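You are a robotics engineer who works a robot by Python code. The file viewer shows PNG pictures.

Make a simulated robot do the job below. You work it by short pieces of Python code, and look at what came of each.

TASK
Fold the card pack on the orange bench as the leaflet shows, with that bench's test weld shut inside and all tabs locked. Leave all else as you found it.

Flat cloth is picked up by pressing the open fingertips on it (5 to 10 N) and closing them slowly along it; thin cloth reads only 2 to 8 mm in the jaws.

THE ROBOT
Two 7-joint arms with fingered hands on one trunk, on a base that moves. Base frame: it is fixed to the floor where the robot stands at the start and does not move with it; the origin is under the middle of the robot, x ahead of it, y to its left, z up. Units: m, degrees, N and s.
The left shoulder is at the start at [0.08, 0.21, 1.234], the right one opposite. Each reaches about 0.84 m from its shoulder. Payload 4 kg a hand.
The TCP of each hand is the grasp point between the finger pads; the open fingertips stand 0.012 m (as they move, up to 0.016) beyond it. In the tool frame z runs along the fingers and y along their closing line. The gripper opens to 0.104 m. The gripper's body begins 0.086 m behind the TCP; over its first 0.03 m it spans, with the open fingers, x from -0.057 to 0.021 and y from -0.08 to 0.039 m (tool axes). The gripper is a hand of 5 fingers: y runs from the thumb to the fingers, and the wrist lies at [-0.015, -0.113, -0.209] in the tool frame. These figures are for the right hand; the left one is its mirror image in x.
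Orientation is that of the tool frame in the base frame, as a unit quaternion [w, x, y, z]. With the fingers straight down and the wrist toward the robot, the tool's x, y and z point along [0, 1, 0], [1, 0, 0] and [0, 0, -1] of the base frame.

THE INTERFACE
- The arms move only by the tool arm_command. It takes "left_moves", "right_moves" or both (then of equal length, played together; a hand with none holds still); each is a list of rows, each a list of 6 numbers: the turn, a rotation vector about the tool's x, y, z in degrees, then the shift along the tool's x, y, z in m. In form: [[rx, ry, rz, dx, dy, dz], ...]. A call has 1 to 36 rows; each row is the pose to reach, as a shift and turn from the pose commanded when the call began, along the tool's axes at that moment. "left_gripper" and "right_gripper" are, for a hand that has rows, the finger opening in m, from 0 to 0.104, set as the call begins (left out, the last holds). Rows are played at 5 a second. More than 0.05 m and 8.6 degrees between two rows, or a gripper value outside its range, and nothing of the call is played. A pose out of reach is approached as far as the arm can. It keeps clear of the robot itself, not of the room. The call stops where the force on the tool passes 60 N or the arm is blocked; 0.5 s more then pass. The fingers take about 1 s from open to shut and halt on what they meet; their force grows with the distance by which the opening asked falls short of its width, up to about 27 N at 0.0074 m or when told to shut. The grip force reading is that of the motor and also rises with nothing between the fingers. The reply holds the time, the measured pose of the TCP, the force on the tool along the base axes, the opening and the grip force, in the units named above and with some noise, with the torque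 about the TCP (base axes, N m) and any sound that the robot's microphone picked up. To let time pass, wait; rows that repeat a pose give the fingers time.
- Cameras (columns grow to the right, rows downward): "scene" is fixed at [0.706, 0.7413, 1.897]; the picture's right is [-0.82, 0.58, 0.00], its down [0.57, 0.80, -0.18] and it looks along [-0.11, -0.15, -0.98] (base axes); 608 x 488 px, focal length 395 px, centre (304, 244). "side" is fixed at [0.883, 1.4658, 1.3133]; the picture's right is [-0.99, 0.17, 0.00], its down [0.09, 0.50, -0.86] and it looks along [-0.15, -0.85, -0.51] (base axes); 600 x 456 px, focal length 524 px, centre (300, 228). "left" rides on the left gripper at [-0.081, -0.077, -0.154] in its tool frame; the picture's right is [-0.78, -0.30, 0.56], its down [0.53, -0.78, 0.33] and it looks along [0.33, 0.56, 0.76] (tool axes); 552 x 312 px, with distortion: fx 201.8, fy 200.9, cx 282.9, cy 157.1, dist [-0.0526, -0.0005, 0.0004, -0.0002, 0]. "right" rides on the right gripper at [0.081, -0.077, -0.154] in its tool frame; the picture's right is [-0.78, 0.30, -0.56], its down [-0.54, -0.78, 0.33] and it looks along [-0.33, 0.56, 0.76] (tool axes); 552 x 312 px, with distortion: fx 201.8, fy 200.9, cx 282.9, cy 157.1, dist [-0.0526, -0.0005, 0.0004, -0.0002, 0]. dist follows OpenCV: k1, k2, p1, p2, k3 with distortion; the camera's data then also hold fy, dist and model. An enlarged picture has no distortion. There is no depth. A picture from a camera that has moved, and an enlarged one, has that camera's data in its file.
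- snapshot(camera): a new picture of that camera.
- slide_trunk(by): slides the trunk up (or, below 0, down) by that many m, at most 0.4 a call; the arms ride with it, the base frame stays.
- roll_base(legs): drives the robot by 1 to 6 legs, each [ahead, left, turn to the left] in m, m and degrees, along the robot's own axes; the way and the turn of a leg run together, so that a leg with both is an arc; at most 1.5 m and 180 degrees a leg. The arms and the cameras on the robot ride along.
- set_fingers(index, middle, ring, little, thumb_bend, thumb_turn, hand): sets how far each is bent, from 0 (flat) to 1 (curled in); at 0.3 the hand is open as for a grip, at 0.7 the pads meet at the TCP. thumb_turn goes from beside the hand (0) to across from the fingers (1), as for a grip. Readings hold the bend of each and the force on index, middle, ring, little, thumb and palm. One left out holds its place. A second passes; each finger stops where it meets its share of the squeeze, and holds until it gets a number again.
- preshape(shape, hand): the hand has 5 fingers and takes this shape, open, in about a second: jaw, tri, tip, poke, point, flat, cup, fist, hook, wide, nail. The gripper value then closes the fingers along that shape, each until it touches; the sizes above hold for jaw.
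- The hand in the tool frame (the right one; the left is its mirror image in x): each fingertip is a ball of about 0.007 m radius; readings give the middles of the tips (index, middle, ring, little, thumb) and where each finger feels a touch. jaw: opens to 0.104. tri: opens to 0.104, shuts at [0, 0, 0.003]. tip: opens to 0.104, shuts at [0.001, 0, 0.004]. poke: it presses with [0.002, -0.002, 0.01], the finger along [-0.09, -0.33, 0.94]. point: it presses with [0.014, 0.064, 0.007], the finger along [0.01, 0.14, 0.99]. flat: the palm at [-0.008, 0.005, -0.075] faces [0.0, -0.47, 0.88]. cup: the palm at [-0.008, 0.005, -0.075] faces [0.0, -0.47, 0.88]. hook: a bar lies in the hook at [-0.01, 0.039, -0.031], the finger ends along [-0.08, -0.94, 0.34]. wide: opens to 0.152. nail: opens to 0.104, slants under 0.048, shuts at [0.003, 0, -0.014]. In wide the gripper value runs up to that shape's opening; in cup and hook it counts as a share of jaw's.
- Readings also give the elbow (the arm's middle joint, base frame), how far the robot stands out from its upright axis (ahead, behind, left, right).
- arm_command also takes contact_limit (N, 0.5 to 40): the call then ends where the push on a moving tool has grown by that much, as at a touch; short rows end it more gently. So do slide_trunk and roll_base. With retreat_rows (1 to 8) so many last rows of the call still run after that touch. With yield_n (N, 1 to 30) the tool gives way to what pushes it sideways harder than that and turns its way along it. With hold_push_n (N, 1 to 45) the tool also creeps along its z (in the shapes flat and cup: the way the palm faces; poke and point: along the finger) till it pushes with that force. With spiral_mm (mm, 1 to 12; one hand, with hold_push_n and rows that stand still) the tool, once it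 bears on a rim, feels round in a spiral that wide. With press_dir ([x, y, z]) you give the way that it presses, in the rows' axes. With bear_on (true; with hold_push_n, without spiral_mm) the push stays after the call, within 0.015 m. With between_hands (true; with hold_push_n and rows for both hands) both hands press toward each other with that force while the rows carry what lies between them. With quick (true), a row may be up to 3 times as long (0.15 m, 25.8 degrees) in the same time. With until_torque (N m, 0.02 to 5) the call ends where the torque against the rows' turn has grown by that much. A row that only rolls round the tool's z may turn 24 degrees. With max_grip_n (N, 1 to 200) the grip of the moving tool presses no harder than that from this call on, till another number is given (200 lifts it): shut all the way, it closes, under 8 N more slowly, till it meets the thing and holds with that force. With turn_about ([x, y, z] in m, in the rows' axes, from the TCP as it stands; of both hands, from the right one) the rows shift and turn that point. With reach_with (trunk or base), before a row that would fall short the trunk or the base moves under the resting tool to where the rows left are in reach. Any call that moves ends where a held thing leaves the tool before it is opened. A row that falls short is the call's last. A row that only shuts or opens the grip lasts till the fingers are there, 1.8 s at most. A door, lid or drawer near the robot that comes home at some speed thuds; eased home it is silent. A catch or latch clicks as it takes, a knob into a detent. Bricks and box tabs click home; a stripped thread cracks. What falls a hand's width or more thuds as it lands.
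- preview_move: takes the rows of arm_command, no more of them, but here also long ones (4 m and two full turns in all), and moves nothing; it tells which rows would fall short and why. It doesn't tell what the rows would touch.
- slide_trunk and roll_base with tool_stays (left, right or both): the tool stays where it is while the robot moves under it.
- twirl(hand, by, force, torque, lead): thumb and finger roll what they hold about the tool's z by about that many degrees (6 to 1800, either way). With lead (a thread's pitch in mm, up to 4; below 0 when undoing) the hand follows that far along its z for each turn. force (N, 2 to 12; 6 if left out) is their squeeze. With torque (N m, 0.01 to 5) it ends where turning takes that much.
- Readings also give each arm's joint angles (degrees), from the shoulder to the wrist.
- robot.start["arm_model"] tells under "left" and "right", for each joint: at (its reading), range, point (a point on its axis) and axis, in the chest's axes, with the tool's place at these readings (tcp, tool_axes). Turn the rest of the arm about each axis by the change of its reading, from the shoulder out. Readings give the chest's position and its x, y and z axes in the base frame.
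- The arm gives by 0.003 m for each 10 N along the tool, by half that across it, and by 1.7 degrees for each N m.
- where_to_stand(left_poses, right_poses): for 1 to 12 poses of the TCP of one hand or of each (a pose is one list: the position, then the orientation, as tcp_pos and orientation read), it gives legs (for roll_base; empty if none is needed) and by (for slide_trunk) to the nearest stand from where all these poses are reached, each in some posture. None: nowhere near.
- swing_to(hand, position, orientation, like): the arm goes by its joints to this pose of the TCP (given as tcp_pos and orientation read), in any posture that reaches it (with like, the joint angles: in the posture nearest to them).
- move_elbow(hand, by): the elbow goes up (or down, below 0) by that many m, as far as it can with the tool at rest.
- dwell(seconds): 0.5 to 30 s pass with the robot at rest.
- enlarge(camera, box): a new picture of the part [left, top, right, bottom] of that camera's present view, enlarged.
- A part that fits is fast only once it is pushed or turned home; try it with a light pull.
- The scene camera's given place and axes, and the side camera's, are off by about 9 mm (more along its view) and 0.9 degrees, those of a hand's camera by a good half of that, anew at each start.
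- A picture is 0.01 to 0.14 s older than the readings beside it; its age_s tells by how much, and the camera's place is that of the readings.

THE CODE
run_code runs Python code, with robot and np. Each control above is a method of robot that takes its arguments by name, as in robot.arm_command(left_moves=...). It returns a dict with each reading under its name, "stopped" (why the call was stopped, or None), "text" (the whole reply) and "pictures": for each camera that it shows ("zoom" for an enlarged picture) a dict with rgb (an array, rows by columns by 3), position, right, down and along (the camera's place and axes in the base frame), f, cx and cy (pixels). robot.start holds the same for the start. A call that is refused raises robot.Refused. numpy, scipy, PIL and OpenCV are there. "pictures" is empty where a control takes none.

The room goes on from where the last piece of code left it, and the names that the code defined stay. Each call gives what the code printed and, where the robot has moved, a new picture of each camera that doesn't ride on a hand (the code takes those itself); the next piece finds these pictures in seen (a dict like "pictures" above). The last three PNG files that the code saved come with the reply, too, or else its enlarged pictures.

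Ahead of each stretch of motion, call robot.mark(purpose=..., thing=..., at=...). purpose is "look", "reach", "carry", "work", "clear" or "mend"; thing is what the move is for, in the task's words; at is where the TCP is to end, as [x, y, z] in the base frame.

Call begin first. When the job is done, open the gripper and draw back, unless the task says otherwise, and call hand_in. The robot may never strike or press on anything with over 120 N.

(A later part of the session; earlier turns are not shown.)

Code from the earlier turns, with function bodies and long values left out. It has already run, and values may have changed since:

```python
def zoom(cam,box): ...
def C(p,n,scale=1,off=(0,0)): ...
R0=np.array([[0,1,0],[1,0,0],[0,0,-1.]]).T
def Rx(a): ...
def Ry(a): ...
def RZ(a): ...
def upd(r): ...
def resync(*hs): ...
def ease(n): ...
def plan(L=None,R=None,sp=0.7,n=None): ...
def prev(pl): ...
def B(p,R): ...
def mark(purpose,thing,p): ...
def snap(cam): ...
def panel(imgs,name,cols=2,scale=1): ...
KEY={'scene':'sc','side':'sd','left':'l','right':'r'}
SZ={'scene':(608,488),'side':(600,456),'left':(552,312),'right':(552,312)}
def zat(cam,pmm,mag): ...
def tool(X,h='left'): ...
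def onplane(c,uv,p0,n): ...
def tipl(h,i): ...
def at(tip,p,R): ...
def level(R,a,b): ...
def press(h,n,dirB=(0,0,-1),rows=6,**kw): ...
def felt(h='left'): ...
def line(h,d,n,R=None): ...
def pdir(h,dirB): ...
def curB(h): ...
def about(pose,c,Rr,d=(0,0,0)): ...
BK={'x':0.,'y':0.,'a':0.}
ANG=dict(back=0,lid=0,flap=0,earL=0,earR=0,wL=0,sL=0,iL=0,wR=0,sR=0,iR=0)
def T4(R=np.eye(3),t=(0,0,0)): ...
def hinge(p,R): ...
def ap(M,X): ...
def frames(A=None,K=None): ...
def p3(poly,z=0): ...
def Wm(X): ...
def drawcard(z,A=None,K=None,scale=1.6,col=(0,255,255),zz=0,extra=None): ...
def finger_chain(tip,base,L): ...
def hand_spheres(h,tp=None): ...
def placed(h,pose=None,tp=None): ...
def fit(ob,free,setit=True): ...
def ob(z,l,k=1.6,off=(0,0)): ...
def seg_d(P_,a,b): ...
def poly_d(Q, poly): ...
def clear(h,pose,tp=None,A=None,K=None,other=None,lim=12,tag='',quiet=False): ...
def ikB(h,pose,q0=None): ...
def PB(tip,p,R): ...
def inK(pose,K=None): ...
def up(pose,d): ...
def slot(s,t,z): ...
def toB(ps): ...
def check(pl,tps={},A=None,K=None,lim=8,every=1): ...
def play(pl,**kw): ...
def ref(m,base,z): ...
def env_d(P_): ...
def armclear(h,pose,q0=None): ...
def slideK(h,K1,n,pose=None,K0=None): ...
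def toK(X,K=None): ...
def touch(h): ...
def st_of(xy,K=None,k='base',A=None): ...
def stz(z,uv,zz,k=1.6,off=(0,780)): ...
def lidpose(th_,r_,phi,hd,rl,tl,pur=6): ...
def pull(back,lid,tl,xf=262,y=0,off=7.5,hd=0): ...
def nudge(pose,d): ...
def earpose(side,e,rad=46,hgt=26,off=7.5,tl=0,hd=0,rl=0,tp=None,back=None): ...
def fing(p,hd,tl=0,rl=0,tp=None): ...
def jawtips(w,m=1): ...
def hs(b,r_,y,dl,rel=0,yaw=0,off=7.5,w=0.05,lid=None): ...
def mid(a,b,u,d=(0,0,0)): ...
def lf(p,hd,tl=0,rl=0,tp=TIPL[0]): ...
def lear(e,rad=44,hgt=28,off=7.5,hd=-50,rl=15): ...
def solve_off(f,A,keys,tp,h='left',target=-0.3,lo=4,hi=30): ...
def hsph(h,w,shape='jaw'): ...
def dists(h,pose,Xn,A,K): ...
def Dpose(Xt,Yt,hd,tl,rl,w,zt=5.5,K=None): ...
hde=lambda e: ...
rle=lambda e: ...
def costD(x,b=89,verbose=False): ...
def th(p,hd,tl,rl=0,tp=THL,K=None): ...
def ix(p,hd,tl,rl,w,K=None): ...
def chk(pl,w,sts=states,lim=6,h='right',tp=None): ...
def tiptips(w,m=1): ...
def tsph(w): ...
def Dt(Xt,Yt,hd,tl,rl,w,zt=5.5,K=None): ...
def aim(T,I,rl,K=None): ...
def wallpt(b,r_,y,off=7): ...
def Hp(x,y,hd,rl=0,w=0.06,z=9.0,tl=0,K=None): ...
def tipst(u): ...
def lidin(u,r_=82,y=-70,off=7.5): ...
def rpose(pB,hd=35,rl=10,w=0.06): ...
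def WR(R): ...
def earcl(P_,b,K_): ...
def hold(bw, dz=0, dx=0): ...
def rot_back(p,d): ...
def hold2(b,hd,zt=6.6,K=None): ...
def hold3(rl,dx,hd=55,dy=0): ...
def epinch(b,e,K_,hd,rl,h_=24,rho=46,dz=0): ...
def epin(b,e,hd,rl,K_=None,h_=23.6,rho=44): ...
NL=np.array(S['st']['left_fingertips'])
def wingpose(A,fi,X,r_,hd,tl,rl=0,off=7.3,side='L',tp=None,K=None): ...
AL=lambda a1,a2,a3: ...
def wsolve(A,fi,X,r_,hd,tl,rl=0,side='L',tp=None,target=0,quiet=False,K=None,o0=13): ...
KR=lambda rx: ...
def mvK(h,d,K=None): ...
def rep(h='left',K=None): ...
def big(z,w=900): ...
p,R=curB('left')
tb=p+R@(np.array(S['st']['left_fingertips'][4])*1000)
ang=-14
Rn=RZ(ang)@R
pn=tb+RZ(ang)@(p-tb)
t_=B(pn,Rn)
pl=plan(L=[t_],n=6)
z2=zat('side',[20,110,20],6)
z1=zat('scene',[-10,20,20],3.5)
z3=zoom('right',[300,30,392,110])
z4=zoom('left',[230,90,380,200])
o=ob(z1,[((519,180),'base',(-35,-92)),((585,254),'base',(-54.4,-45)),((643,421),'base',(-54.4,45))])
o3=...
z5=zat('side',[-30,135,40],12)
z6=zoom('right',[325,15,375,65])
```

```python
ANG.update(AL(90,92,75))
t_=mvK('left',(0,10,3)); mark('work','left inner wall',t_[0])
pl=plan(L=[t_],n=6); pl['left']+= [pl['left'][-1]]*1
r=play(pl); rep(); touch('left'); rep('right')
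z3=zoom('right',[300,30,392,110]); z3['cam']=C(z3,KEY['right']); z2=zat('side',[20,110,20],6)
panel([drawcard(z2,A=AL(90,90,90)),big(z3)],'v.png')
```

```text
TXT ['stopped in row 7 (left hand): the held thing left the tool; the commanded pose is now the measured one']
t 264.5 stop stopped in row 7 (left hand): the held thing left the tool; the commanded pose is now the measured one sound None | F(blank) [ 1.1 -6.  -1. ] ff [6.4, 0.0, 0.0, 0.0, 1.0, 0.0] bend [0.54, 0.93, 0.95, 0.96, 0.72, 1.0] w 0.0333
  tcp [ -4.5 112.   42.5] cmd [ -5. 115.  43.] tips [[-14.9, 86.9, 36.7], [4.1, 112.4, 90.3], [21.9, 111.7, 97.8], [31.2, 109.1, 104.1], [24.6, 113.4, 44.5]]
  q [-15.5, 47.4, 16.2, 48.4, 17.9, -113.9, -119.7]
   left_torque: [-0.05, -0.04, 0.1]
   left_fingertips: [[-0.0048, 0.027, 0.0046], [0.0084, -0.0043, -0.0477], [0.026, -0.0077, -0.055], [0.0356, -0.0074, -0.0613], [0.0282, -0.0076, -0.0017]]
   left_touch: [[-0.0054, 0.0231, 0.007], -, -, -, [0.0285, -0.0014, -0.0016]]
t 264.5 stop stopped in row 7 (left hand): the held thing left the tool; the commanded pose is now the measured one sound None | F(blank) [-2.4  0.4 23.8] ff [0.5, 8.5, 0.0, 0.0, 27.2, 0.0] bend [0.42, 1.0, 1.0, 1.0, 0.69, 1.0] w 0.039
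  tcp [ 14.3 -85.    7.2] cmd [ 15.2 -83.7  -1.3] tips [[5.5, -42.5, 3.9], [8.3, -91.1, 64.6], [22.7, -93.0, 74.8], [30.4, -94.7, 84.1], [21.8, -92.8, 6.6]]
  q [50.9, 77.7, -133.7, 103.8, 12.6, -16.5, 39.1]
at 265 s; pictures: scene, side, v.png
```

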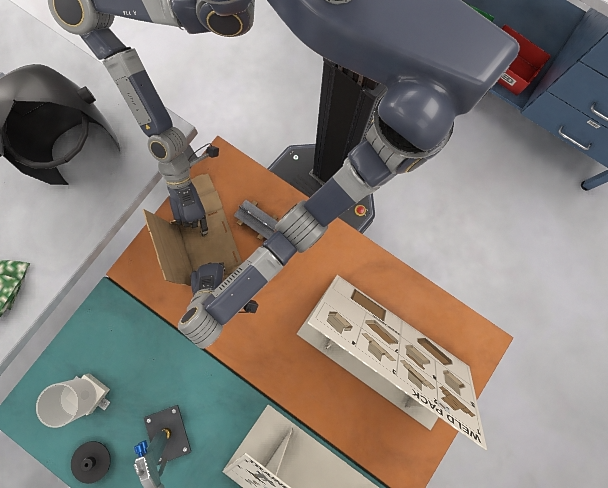

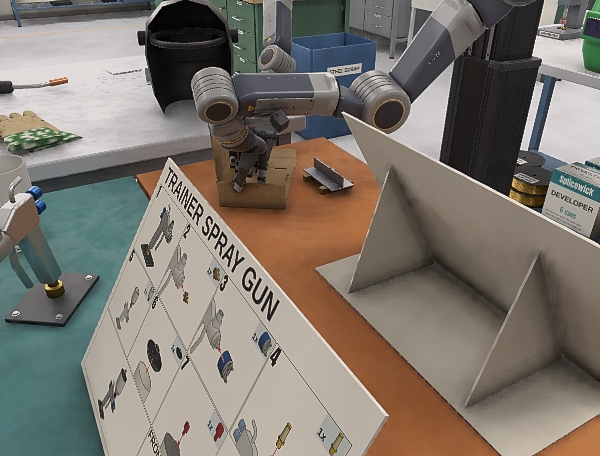

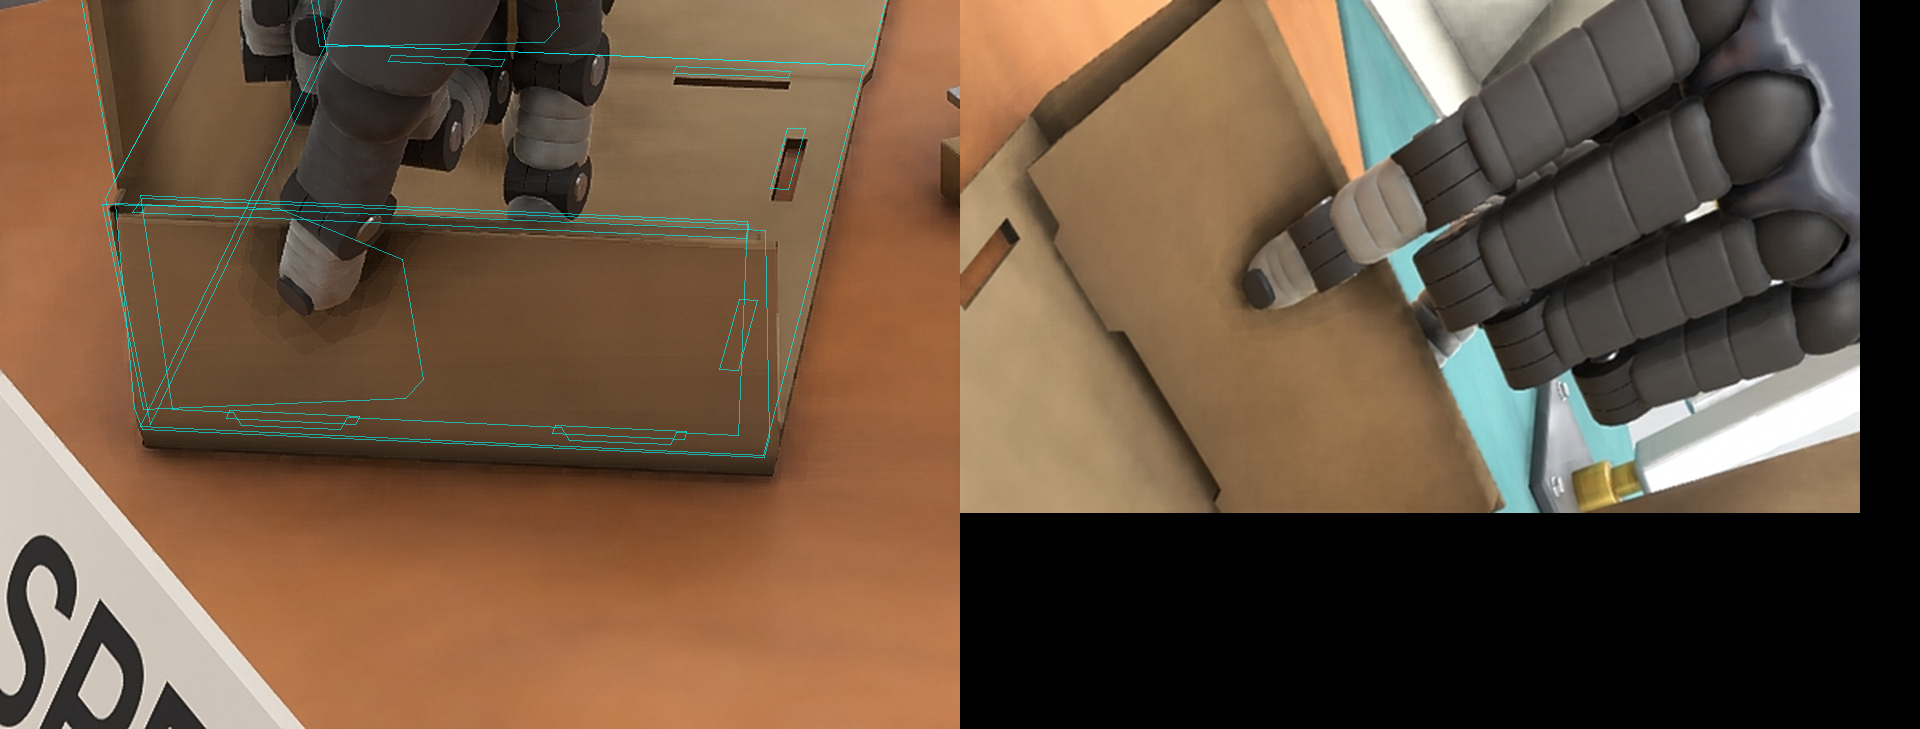

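```python
resync('left')
KF=dict(x=BK['x']+2.3,y=BK['y']+4.2,a=BK['a']); BK.update(KF)
def kp(p,hd,tl,rl=0,K=None): return inK((np.array(p,float),RZ(hd)@Ry(-tl)@Rx(rl)@R0),K or KF)
p,R=curB('left'); print(toK(p,KF))
w1=kp((-6,108,52),-100,-3); w2=kp((-11,106,84),-88,-3)
pl=plan(L=[B(*w1),B(*w2)],n=8); pl['left']=[pl['left'][0]]+pl['left']
check(pl,{'left':NL},A={**AL(80,70,50),'back':86},lim=10); print(armclear('left',w2))
mark('mend','left inner wall',B(*w2)[0])
r=play(pl,left_gripper=0.06); rep(); rep('right')
z1=zat('scene',[-10,20,20],3.5)
z3=zoom('right',[290,0,452,125]); z3['cam']=C(z3,KEY['right']); z2=zat('side',[20,110,20],6)
panel([drawcard(z1,A=AL(80,70,50)),drawcard(z2,A=AL(80,70,50)),drawcard(z3,A=AL(80,70,50))],'v.png')
```

```text
[ -6.536  107.1031  42.4588]
rows 9 [('l iL:f0tip', (4.3, 0))]
(array([ -10.,   44.,    7.,   61.,   30., -115., -100.]), np.float64(0.0), array([-203.,  223.,  202.]), array([ 81., 204., 299.]), {})
t 266.8 stop None sound None | F(blank) [-0.5 -0.1  0. ] ff [0.1, 0.0, 0.0, 0.0, 0.0, 0.0] bend [0.51, 0.93, 0.95, 0.96, 0.38, 1.0] w 0.06
  tcp [-11.2 107.1  83.7] cmd [-11. 106.  84.] tips [[-10.4, 69.8, 87.3], [-2.8, 109.0, 131.5], [14.7, 112.6, 139.0], [25.9, 112.6, 145.1], [-12.5, 144.2, 91.4]]
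  q [-10.6, 43.9, 6.9, 61.8, 29.7, -115.4, -100.3]
t 266.8 stop None sound None | F(blank) [-2.3  1.8 25. ] ff [8.6, 5.3, 0.0, 0.0, 23.0, 0.1] bend [0.41, 1.0, 1.0, 1.0, 0.69, 1.0] w 0.039
  tcp [ 14.4 -88.8   9.3] cmd [ 14.6 -88.5  -1.3] tips [[5.2, -45.2, 6.3], [8.6, -95.5, 66.7], [23.0, -97.4, 76.8], [30.8, -99.1, 86.0], [21.9, -96.5, 8.6]]
  q [51.3, 77.5, -133.6, 103.7, 12.4, -16.0, 39.1]
at 267 s; pictures: scene, side, v.png
```

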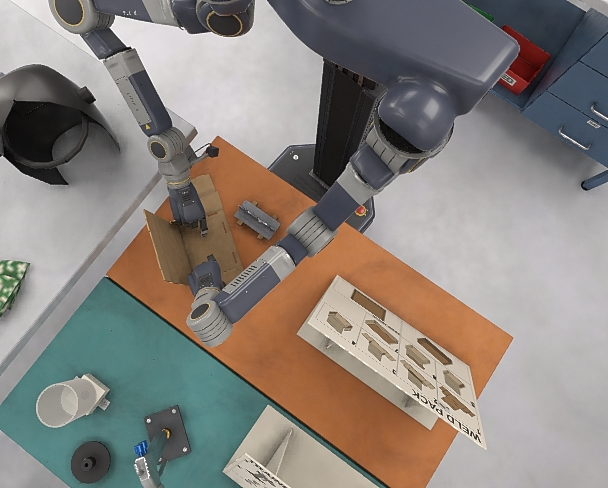

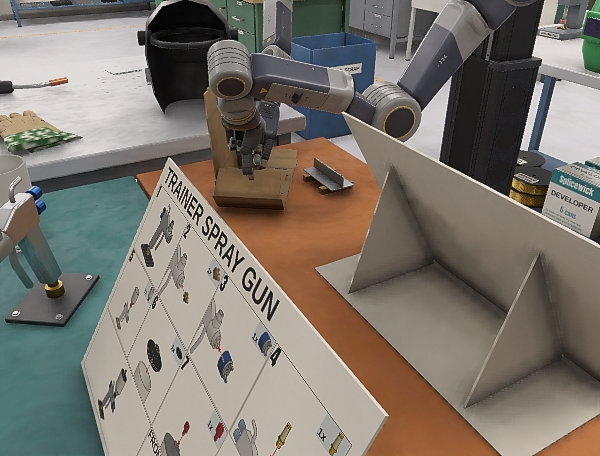

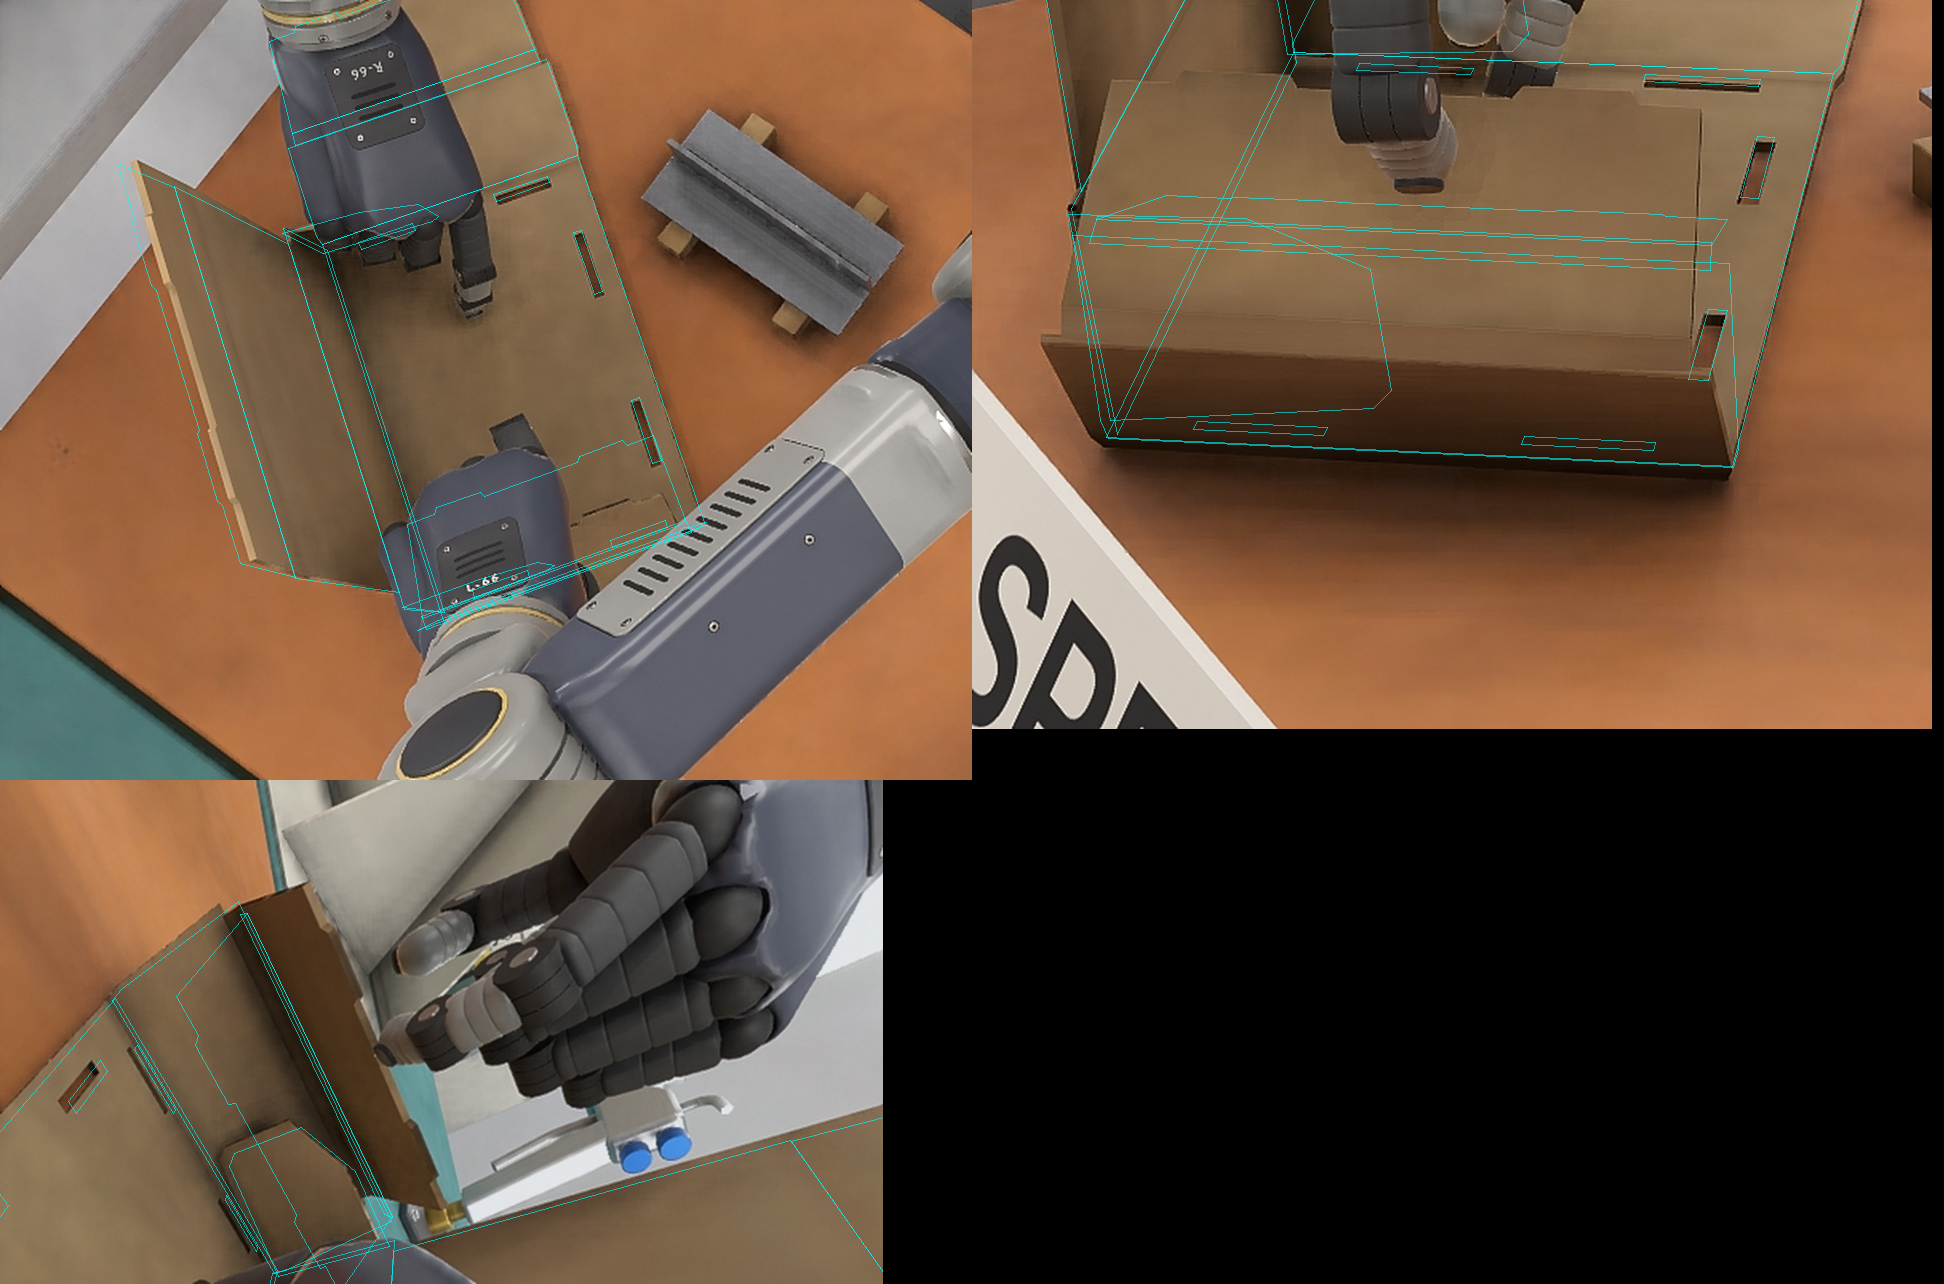

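```python
fit(ob(z1,[((523,191),'base',(-35,-92)),((589,264),'base',(-54.4,-45)),((647,431),'base',(-54.4,45))])+ob(z2,[((1703,86),'base',(-35,-92)),((1757,173),'base',(-54.4,-45))],off=(972,0)),['x','y','a'])
KF=dict(x=BK['x'],y=BK['y'],a=BK['a'])
ANG.update(AL(50,60,45))
o=ob(z2,[((1042,341),'wL',(67.7,152,-2.7)),((1711,378),'wL',(-67.7,152,-2.7)),((1111,80),'iL',(60.6,209,-2.7)),((1701,110),'iL',(-60.6,209,-2.7)),((1184,71),'iL',(46,212,-2.7)),((1633,93),'iL',(-46,212,-2.7))],off=(972,0))
o+=ob(z1,[((662,494),'iL',(-60.6,209,-2.7))])+ob(z3,[((304,884),'iL',(-60.6,209,0)),((221,905),'wL',(-67.7,152,0))],off=(0,780))
fit(o,['wL','sL','iL'])
M=frames(); print('inner hinge',toK(ap(M['iL'],(0,158.8,-2.7)),KF),'tip',toK(ap(M['iL'],(0,209,-2.7)),KF),'outer top',toK(ap(M['wL'],(0,152,-2.7)),KF))
panel([drawcard(z1),drawcard(z2),drawcard(z3)],'v.png')
```

```text
{'x': np.float64(-19.6), 'y': np.float64(22.5), 'a': np.float64(-29.1)} res [ 0.3  0.4  0.6  0.6  0.2  1.7 -0.6 -1.7  0.6 -1.6]
{'wL': np.float64(52.4), 'sL': np.float64(65.3), 'iL': np.float64(25.5)} res [ 1.4  2.6  0.7 -1.3  1.8  2.2  0.5 -1.4  1.3  1.5 -0.8 -0.8  0.8 -0.1  4.1  2.   4.1 -1.8]
inner hinge [  0.     129.019   47.7189] tip [ 0.     88.8109 77.7747] outer top [ -0.     132.4392  39.7917]
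at 267 s; pictures: v.png
```

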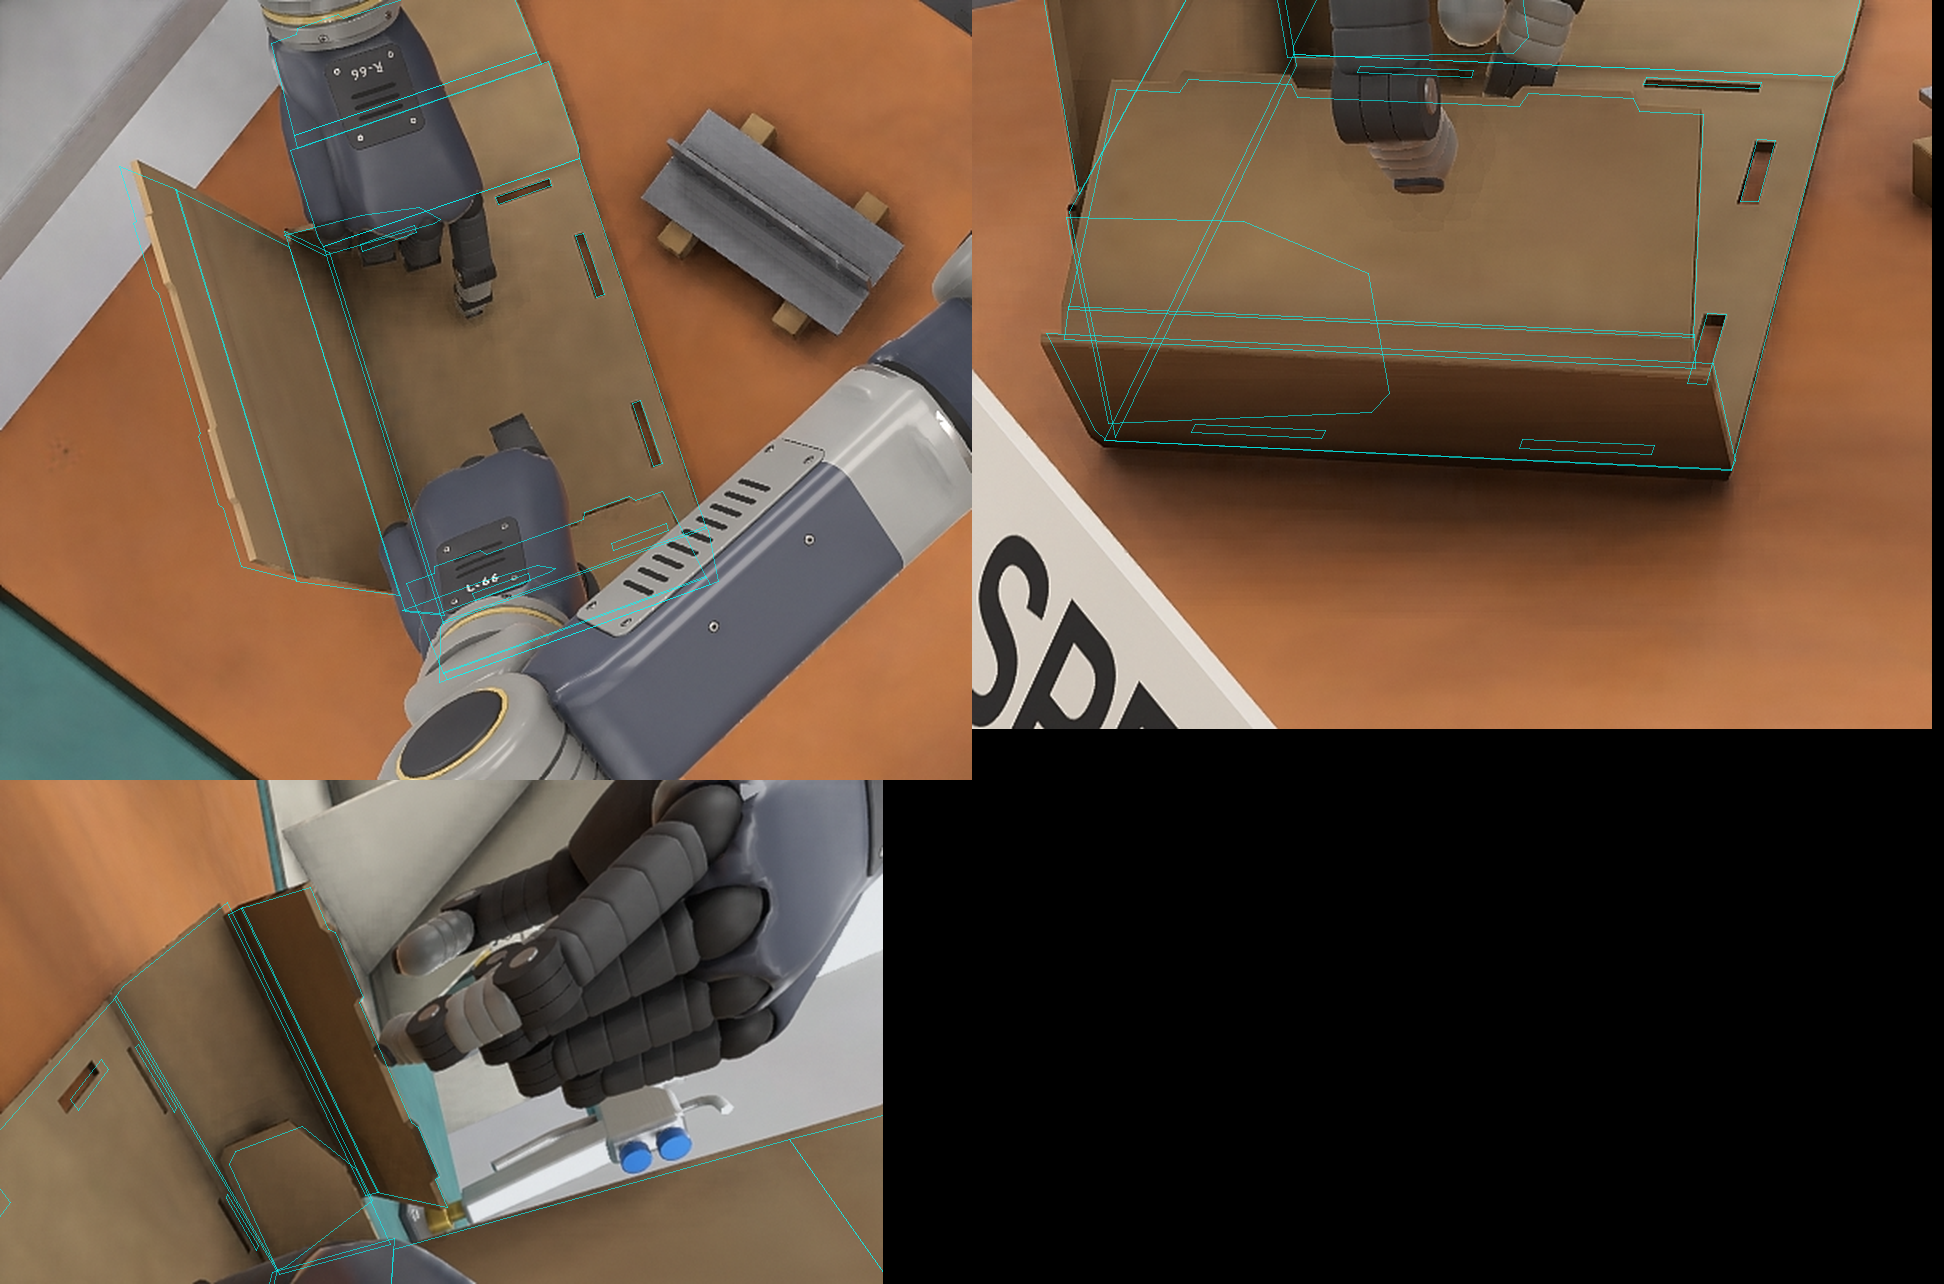

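```python
JL=jawtips(0.048,-1)
for hd,tl,rl in ((-88,0,0),(-88,0,10),(-88,0,-10),(-88,-10,0),(-88,10,0),(-75,0,0),(-75,0,-8)):
    P_=kp((-14,131,96),hd,tl,rl); a=armclear('left',P_); P2=kp((-14,96,18),hd,tl,rl); b=armclear('left',P2)
    print(hd,tl,rl,a[0],round(float(a[1]),1),toK(a[3],KF).round(),a[4],'|',b[0],b[4])
```

```text
-88 0 0 [  -0.   47.   -5.   57.   41. -115.  -99.] 0.0 [ -3. 245. 305.] {} | [ -10.   40.    8.   53.   30. -106. -107.] {}
-88 0 10 [  -6.   41.   10.   68.   34. -115. -108.] 0.0 [-40. 244. 305.] {} | [ -10.   33.    9.   64.   33. -103. -111.] {}
-88 0 -10 [   1.   54.  -14.   44.   47. -115.  -94.] 0.0 [ 33. 247. 299.] {} | [ -10.   48.    6.   39.   28. -108. -103.] {}
-88 -10 0 [  -4.   45.   -5.   63.   32. -115.  -97.] 0.0 [ -2. 206. 322.] {} | [ -13.   38.    3.   60.   25. -105. -102.] {}
-88 10 0 [   3.   49.   -5.   50.   50. -115. -102.] 0.0 [ -4. 280. 282.] {} | [  -7.   43.   11.   45.   35. -108. -111.] {}
-75 0 0 [  -8.   43.   12.   65.   31. -114.  -93.] 0.0 [-29. 244. 305.] {} | [ -11.   36.   11.   61.   31. -102.  -96.] {}
-75 0 -8 [  -4.   48.    5.   55.   34. -115.  -88.] 0.0 [ -1. 252. 301.] {} | [ -11.   41.   10.   51.   29. -105.  -93.] {}
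at 267 s; pictures: none, as the robot has not moved
```

```python
BKw={'back':86}
seq=[((52,65,25.5),43,-80,0,10),((62,69,29),42,-80,0,10),((72,73,33),41,-81,0,10),((80,78,38),39,-83,0,9),((86,83,44),37,-85,0,8),((90,89,52),35,-87,0,7),((91,93,62),33,-88,0,6)]
WP=[]
for a,r_,hd,tl,rl in seq:
    P_=wsolve({**AL(*a),**BKw},0,-16,r_,hd,tl,rl,tp=JL,K=KF,o0=16); WP.append(P_)
    q=armclear('left',P_); print('    tcp',toK(P_[0],KF).round(1),'thumb',toK(P_[0]+P_[1]@JL[4]*1000,KF).round(),q[0],q[4])
pre=up(WP[0],15) if False else (WP[0][0]+np.array([0,0,16.]),WP[0][1])
clear('left',pre,jawtips(0.104,-1),A=BKw,K=KF,lim=20); print(armclear('left',pre), toK(pre[0],KF))
pl=plan(L=[B(*pre)],n=4); check(pl,{},A=BKw,K=KF,lim=12); prev(pl)
```

```text
[52, 65, 26] off 6.75 touch f0tip X -16 r 43 {'iL:f1tip': 3.8} [-16.0, 99.0, 79.0]
    tcp [-16.5 130.7  84. ] thumb [-22. 162.  81.] [  -7.   37.   12.   72.   33. -111. -103.] {}
[62, 69, 29] off 7.0 touch f0tip X -16 r 42 {'iL:f1tip': 3.7} [-16.0, 83.0, 73.0]
    tcp [-16.5 114.2  77.7] thumb [-22. 146.  74.] [  -9.   35.   12.   74.   33. -109. -101.] {}
[72, 73, 33] off 7.0 touch f0tip X -16 r 41 {'iL:f1tip': 3.0} [-16.0, 69.0, 63.0]
    tcp [-16.  100.5  67.7] thumb [-21. 132.  64.] [ -11.   34.   11.   74.   34. -108. -101.] {}
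[80, 78, 38] off 6.75 touch f0tip X -16 r 39 {'iL:f1tip': 1.7} [-16.0, 62.0, 50.0]
    tcp [-14.8  93.6  55.3] thumb [-18. 125.  52.] [ -11.   34.   10.   71.   34. -107. -103.] {}
[86, 83, 44] off 7.0 touch f0tip X -16 r 37 {'iL:f1tip': 1.2, 'iL:f2tip': 5.8} [-16.0, 60.0, 40.0]
    tcp [-13.6  91.8  44.4] thumb [-16. 123.  41.] [ -11.   35.   10.   68.   33. -106. -105.] {}
[90, 89, 52] off 6.75 touch f0tip X -16 r 35 {'iL:f1tip': 0.4, 'iL:f2tip': 3.9} [-16.0, 64.0, 30.0]
    tcp [-12.5  95.1  34.3] thumb [-14. 127.  31.] [ -10.   36.    9.   64.   33. -106. -107.] {}
[91, 93, 62] off 7.0 touch f0tip X -16 r 33 {'iL:f1tip': 0.2, 'iL:f2tip': 2.7} [-16.0, 70.0, 24.0]
    tcp [-11.8 101.4  29. ] thumb [-13. 133.  26.] [ -10.   37.    8.   60.   32. -106. -109.] {}
 {'iL:f0tip': 17.3, 'iL:f1tip': 17.7, 'iL:f2tip': 20.0}
(array([  -8.,   38.,   12.,   74.,   33., -113., -101.]), np.float64(0.0), array([-226.,  235.,  182.]), array([ 46., 259., 309.]), {}) [-16.539  130.7429 100.0053]
rows 4 []
every row is in reach
left fingertips at the last pose, as now bent (base frame): [[0.813, 0.541, 0.909], [0.818, 0.582, 0.952], [0.833, 0.583, 0.962], [0.843, 0.583, 0.97], [0.819, 0.616, 0.91]]
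at 267 s; pictures: scene, side
```

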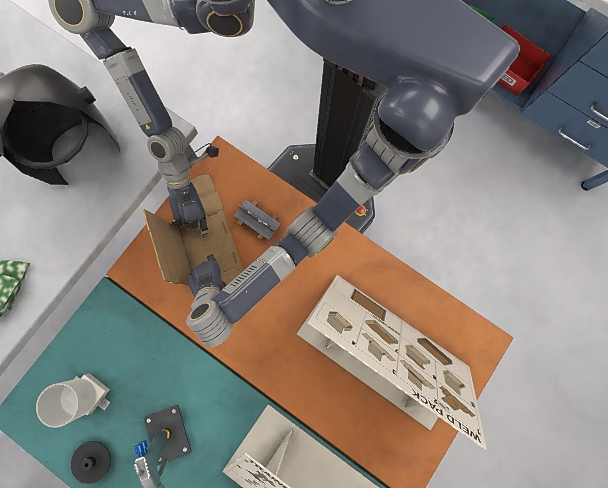

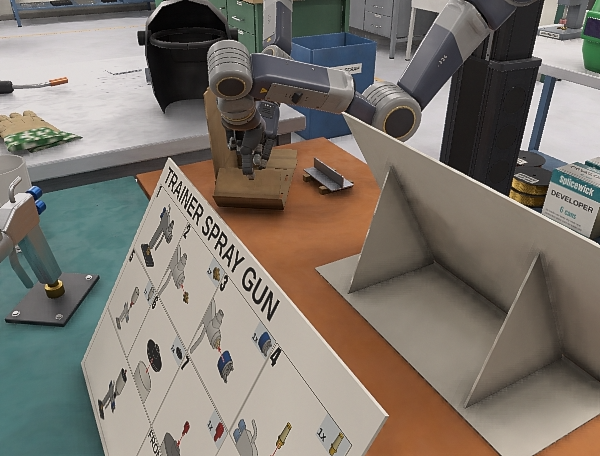

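```python
mark('reach','left inner wall',B(*pre)[0])
r=play(pl)
r=upd(robot.preshape(shape='jaw',hand='left'))
mark('work','left inner wall',B(*WP[5])[0])
pl=plan(L=[B(*w) for w in WP[:6]],n=16); pl['left']=[pl['left'][0]]+pl['left']
r=play(pl,left_gripper=0.048); rep(); touch('left'); rep('right')
z1=zat('scene',[-10,20,20],3.5)
z3=zoom('right',[290,0,452,125]); z3['cam']=C(z3,KEY['right']); z2=zat('side',[20,110,20],6)
A_={**AL(90,89,52),**BKw}
panel([drawcard(z1,A=A_),drawcard(z2,A=A_),drawcard(z3,A=A_)],'v.png')
```

```text
t 273.3 stop None sound None | F(blank) [-1.6 -3.7 21. ] ff [5.7, 14.8, 0.1, 0.1, 0.0, 0.0] bend [0.49, 0.52, 0.51, 0.52, 0.51, 1.0] w 0.0499
  tcp [-12.6  92.4  45.6] cmd [-12.5  95.1  34.3] tips [[-17.1, 58.8, 41.6], [-0.1, 62.2, 45.2], [17.3, 61.9, 48.8], [30.2, 60.2, 63.9], [-14.4, 124.6, 42.0]]
  q [-10.0, 36.2, 8.8, 64.6, 34.5, -107.3, -107.0]
   left_torque: [-0.68, 0.08, -0.08]
   left_fingertips: [[-0.0065, 0.0333, 0.0039], [0.011, 0.0307, 0.0026], [0.0287, 0.0318, 0.0014], [0.0434, 0.0344, -0.0118], [-0.0008, -0.0323, 0.0027]]
   left_touch: [[-0.009, 0.035, 0.012], [0.0067, 0.0297, 0.011], -, -, -]
t 273.3 stop None sound None | F(blank) [ 1.6 -1.7 26. ] ff [10.9, 2.8, 0.1, 0.0, 22.6, 0.0] bend [0.43, 1.0, 1.0, 1.0, 0.69, 1.0] w 0.0343
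  tcp [ 15.3 -92.8   7.4] cmd [ 15.  -90.   -1.3] tips [[8.0, -50.7, 5.6], [8.2, -100.6, 65.1], [23.7, -101.4, 74.9], [31.5, -103.1, 84.2], [21.3, -97.6, 8.7]]
  q [51.5, 77.2, -133.7, 103.3, 12.2, -15.8, 39.0]
at 273 s; pictures: scene, side, v.png
```

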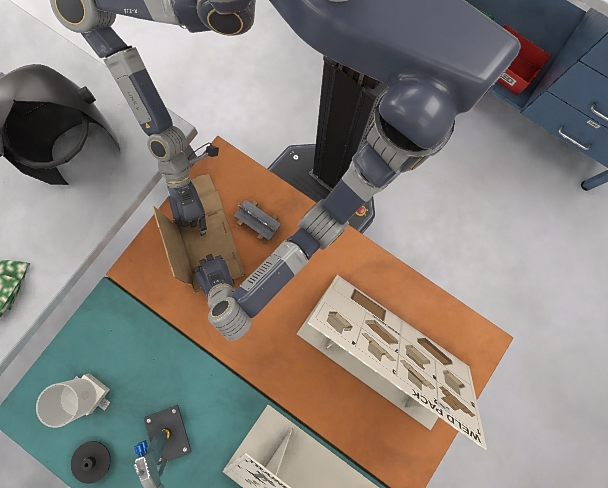

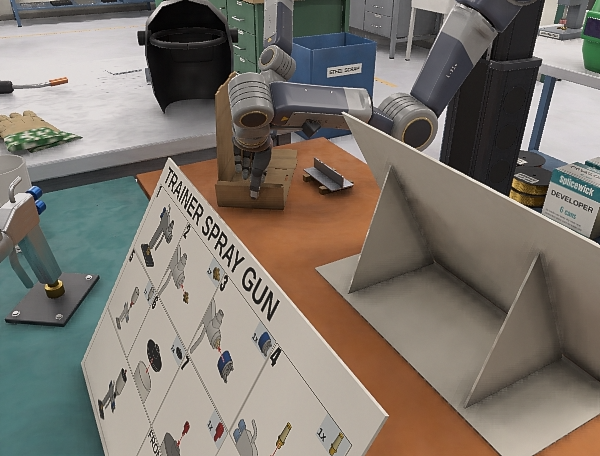

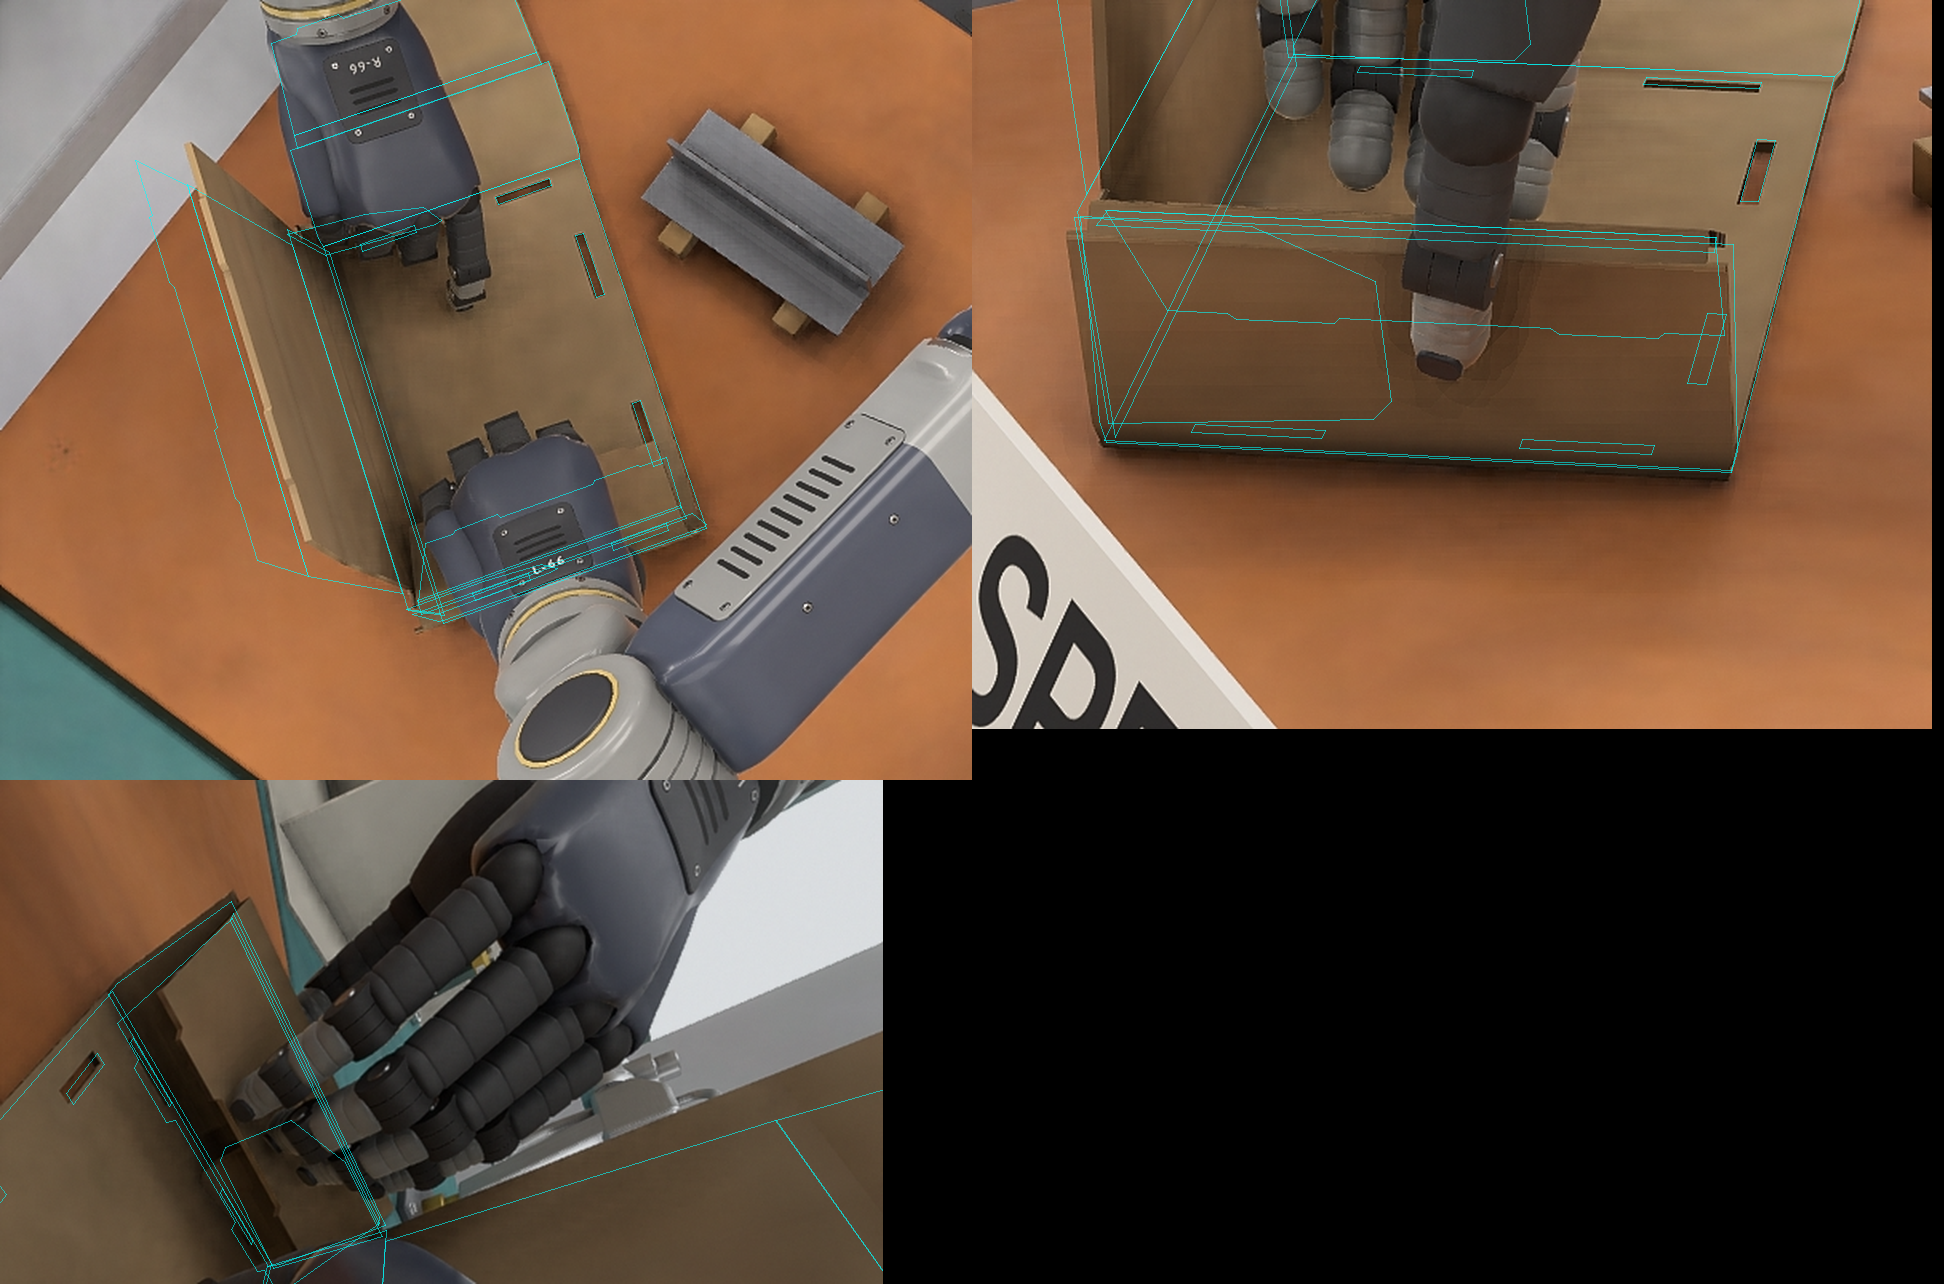

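```python
ANG.update(AL(84,60,60)); ANG['back']=90
o=ob(z2,[((1067,235),'wL',(67.7,152,-2.7)),((1727,268),'wL',(-67.7,152,-2.7)),((1708,232),'iL',(-63.5,158.8,-2.7))],off=(972,0))
o+=ob(z1,[((660,442),'iL',(-60.6,209,-2.7)),((189,143),'flap',(291,-84.2,-2.7))])+ob(z3,[((159,991),'iL',(-60.6,209,-2.7)),((247,900),'iL',(-63.5,158.8,-2.7))],off=(0,780))
fit(o,['wL','sL','iL','back'])
M=frames(); print('inner hinge',toK(ap(M['iL'],(0,158.8,-1.35)),KF),'tip',toK(ap(M['iL'],(0,209,-2.7)),KF),'outer top',toK(ap(M['wL'],(0,152,-1.35)),KF))
z5=zat('side',[85,80,40],12); z6=zat('scene',[85,80,40],10)
panel([drawcard(z1),drawcard(z2),drawcard(z3),big(z5),big(z6),big(snap('left'))],'v.png')
```

```text
{'wL': np.float64(82.1), 'sL': np.float64(63.8), 'iL': np.float64(63.9), 'back': np.float64(92.3)} res [ 1.3  3.4  0.1  1.   1.8 -1.9 -2.  -0.1 -0.1 -0.3  1.4  3.8  2.   2.1]
inner hinge [ -0.     100.605   54.9574] tip [ 0.     56.3888 31.15  ] outer top [ -0.     106.2411  51.153 ]
at 273 s; pictures: none, as the robot has not moved
```

```python
panel([drawcard(z2),drawcard(z3),big(z5),big(z6)],'v2.png')
```

```text
at 273 s; pictures: v2.png
```

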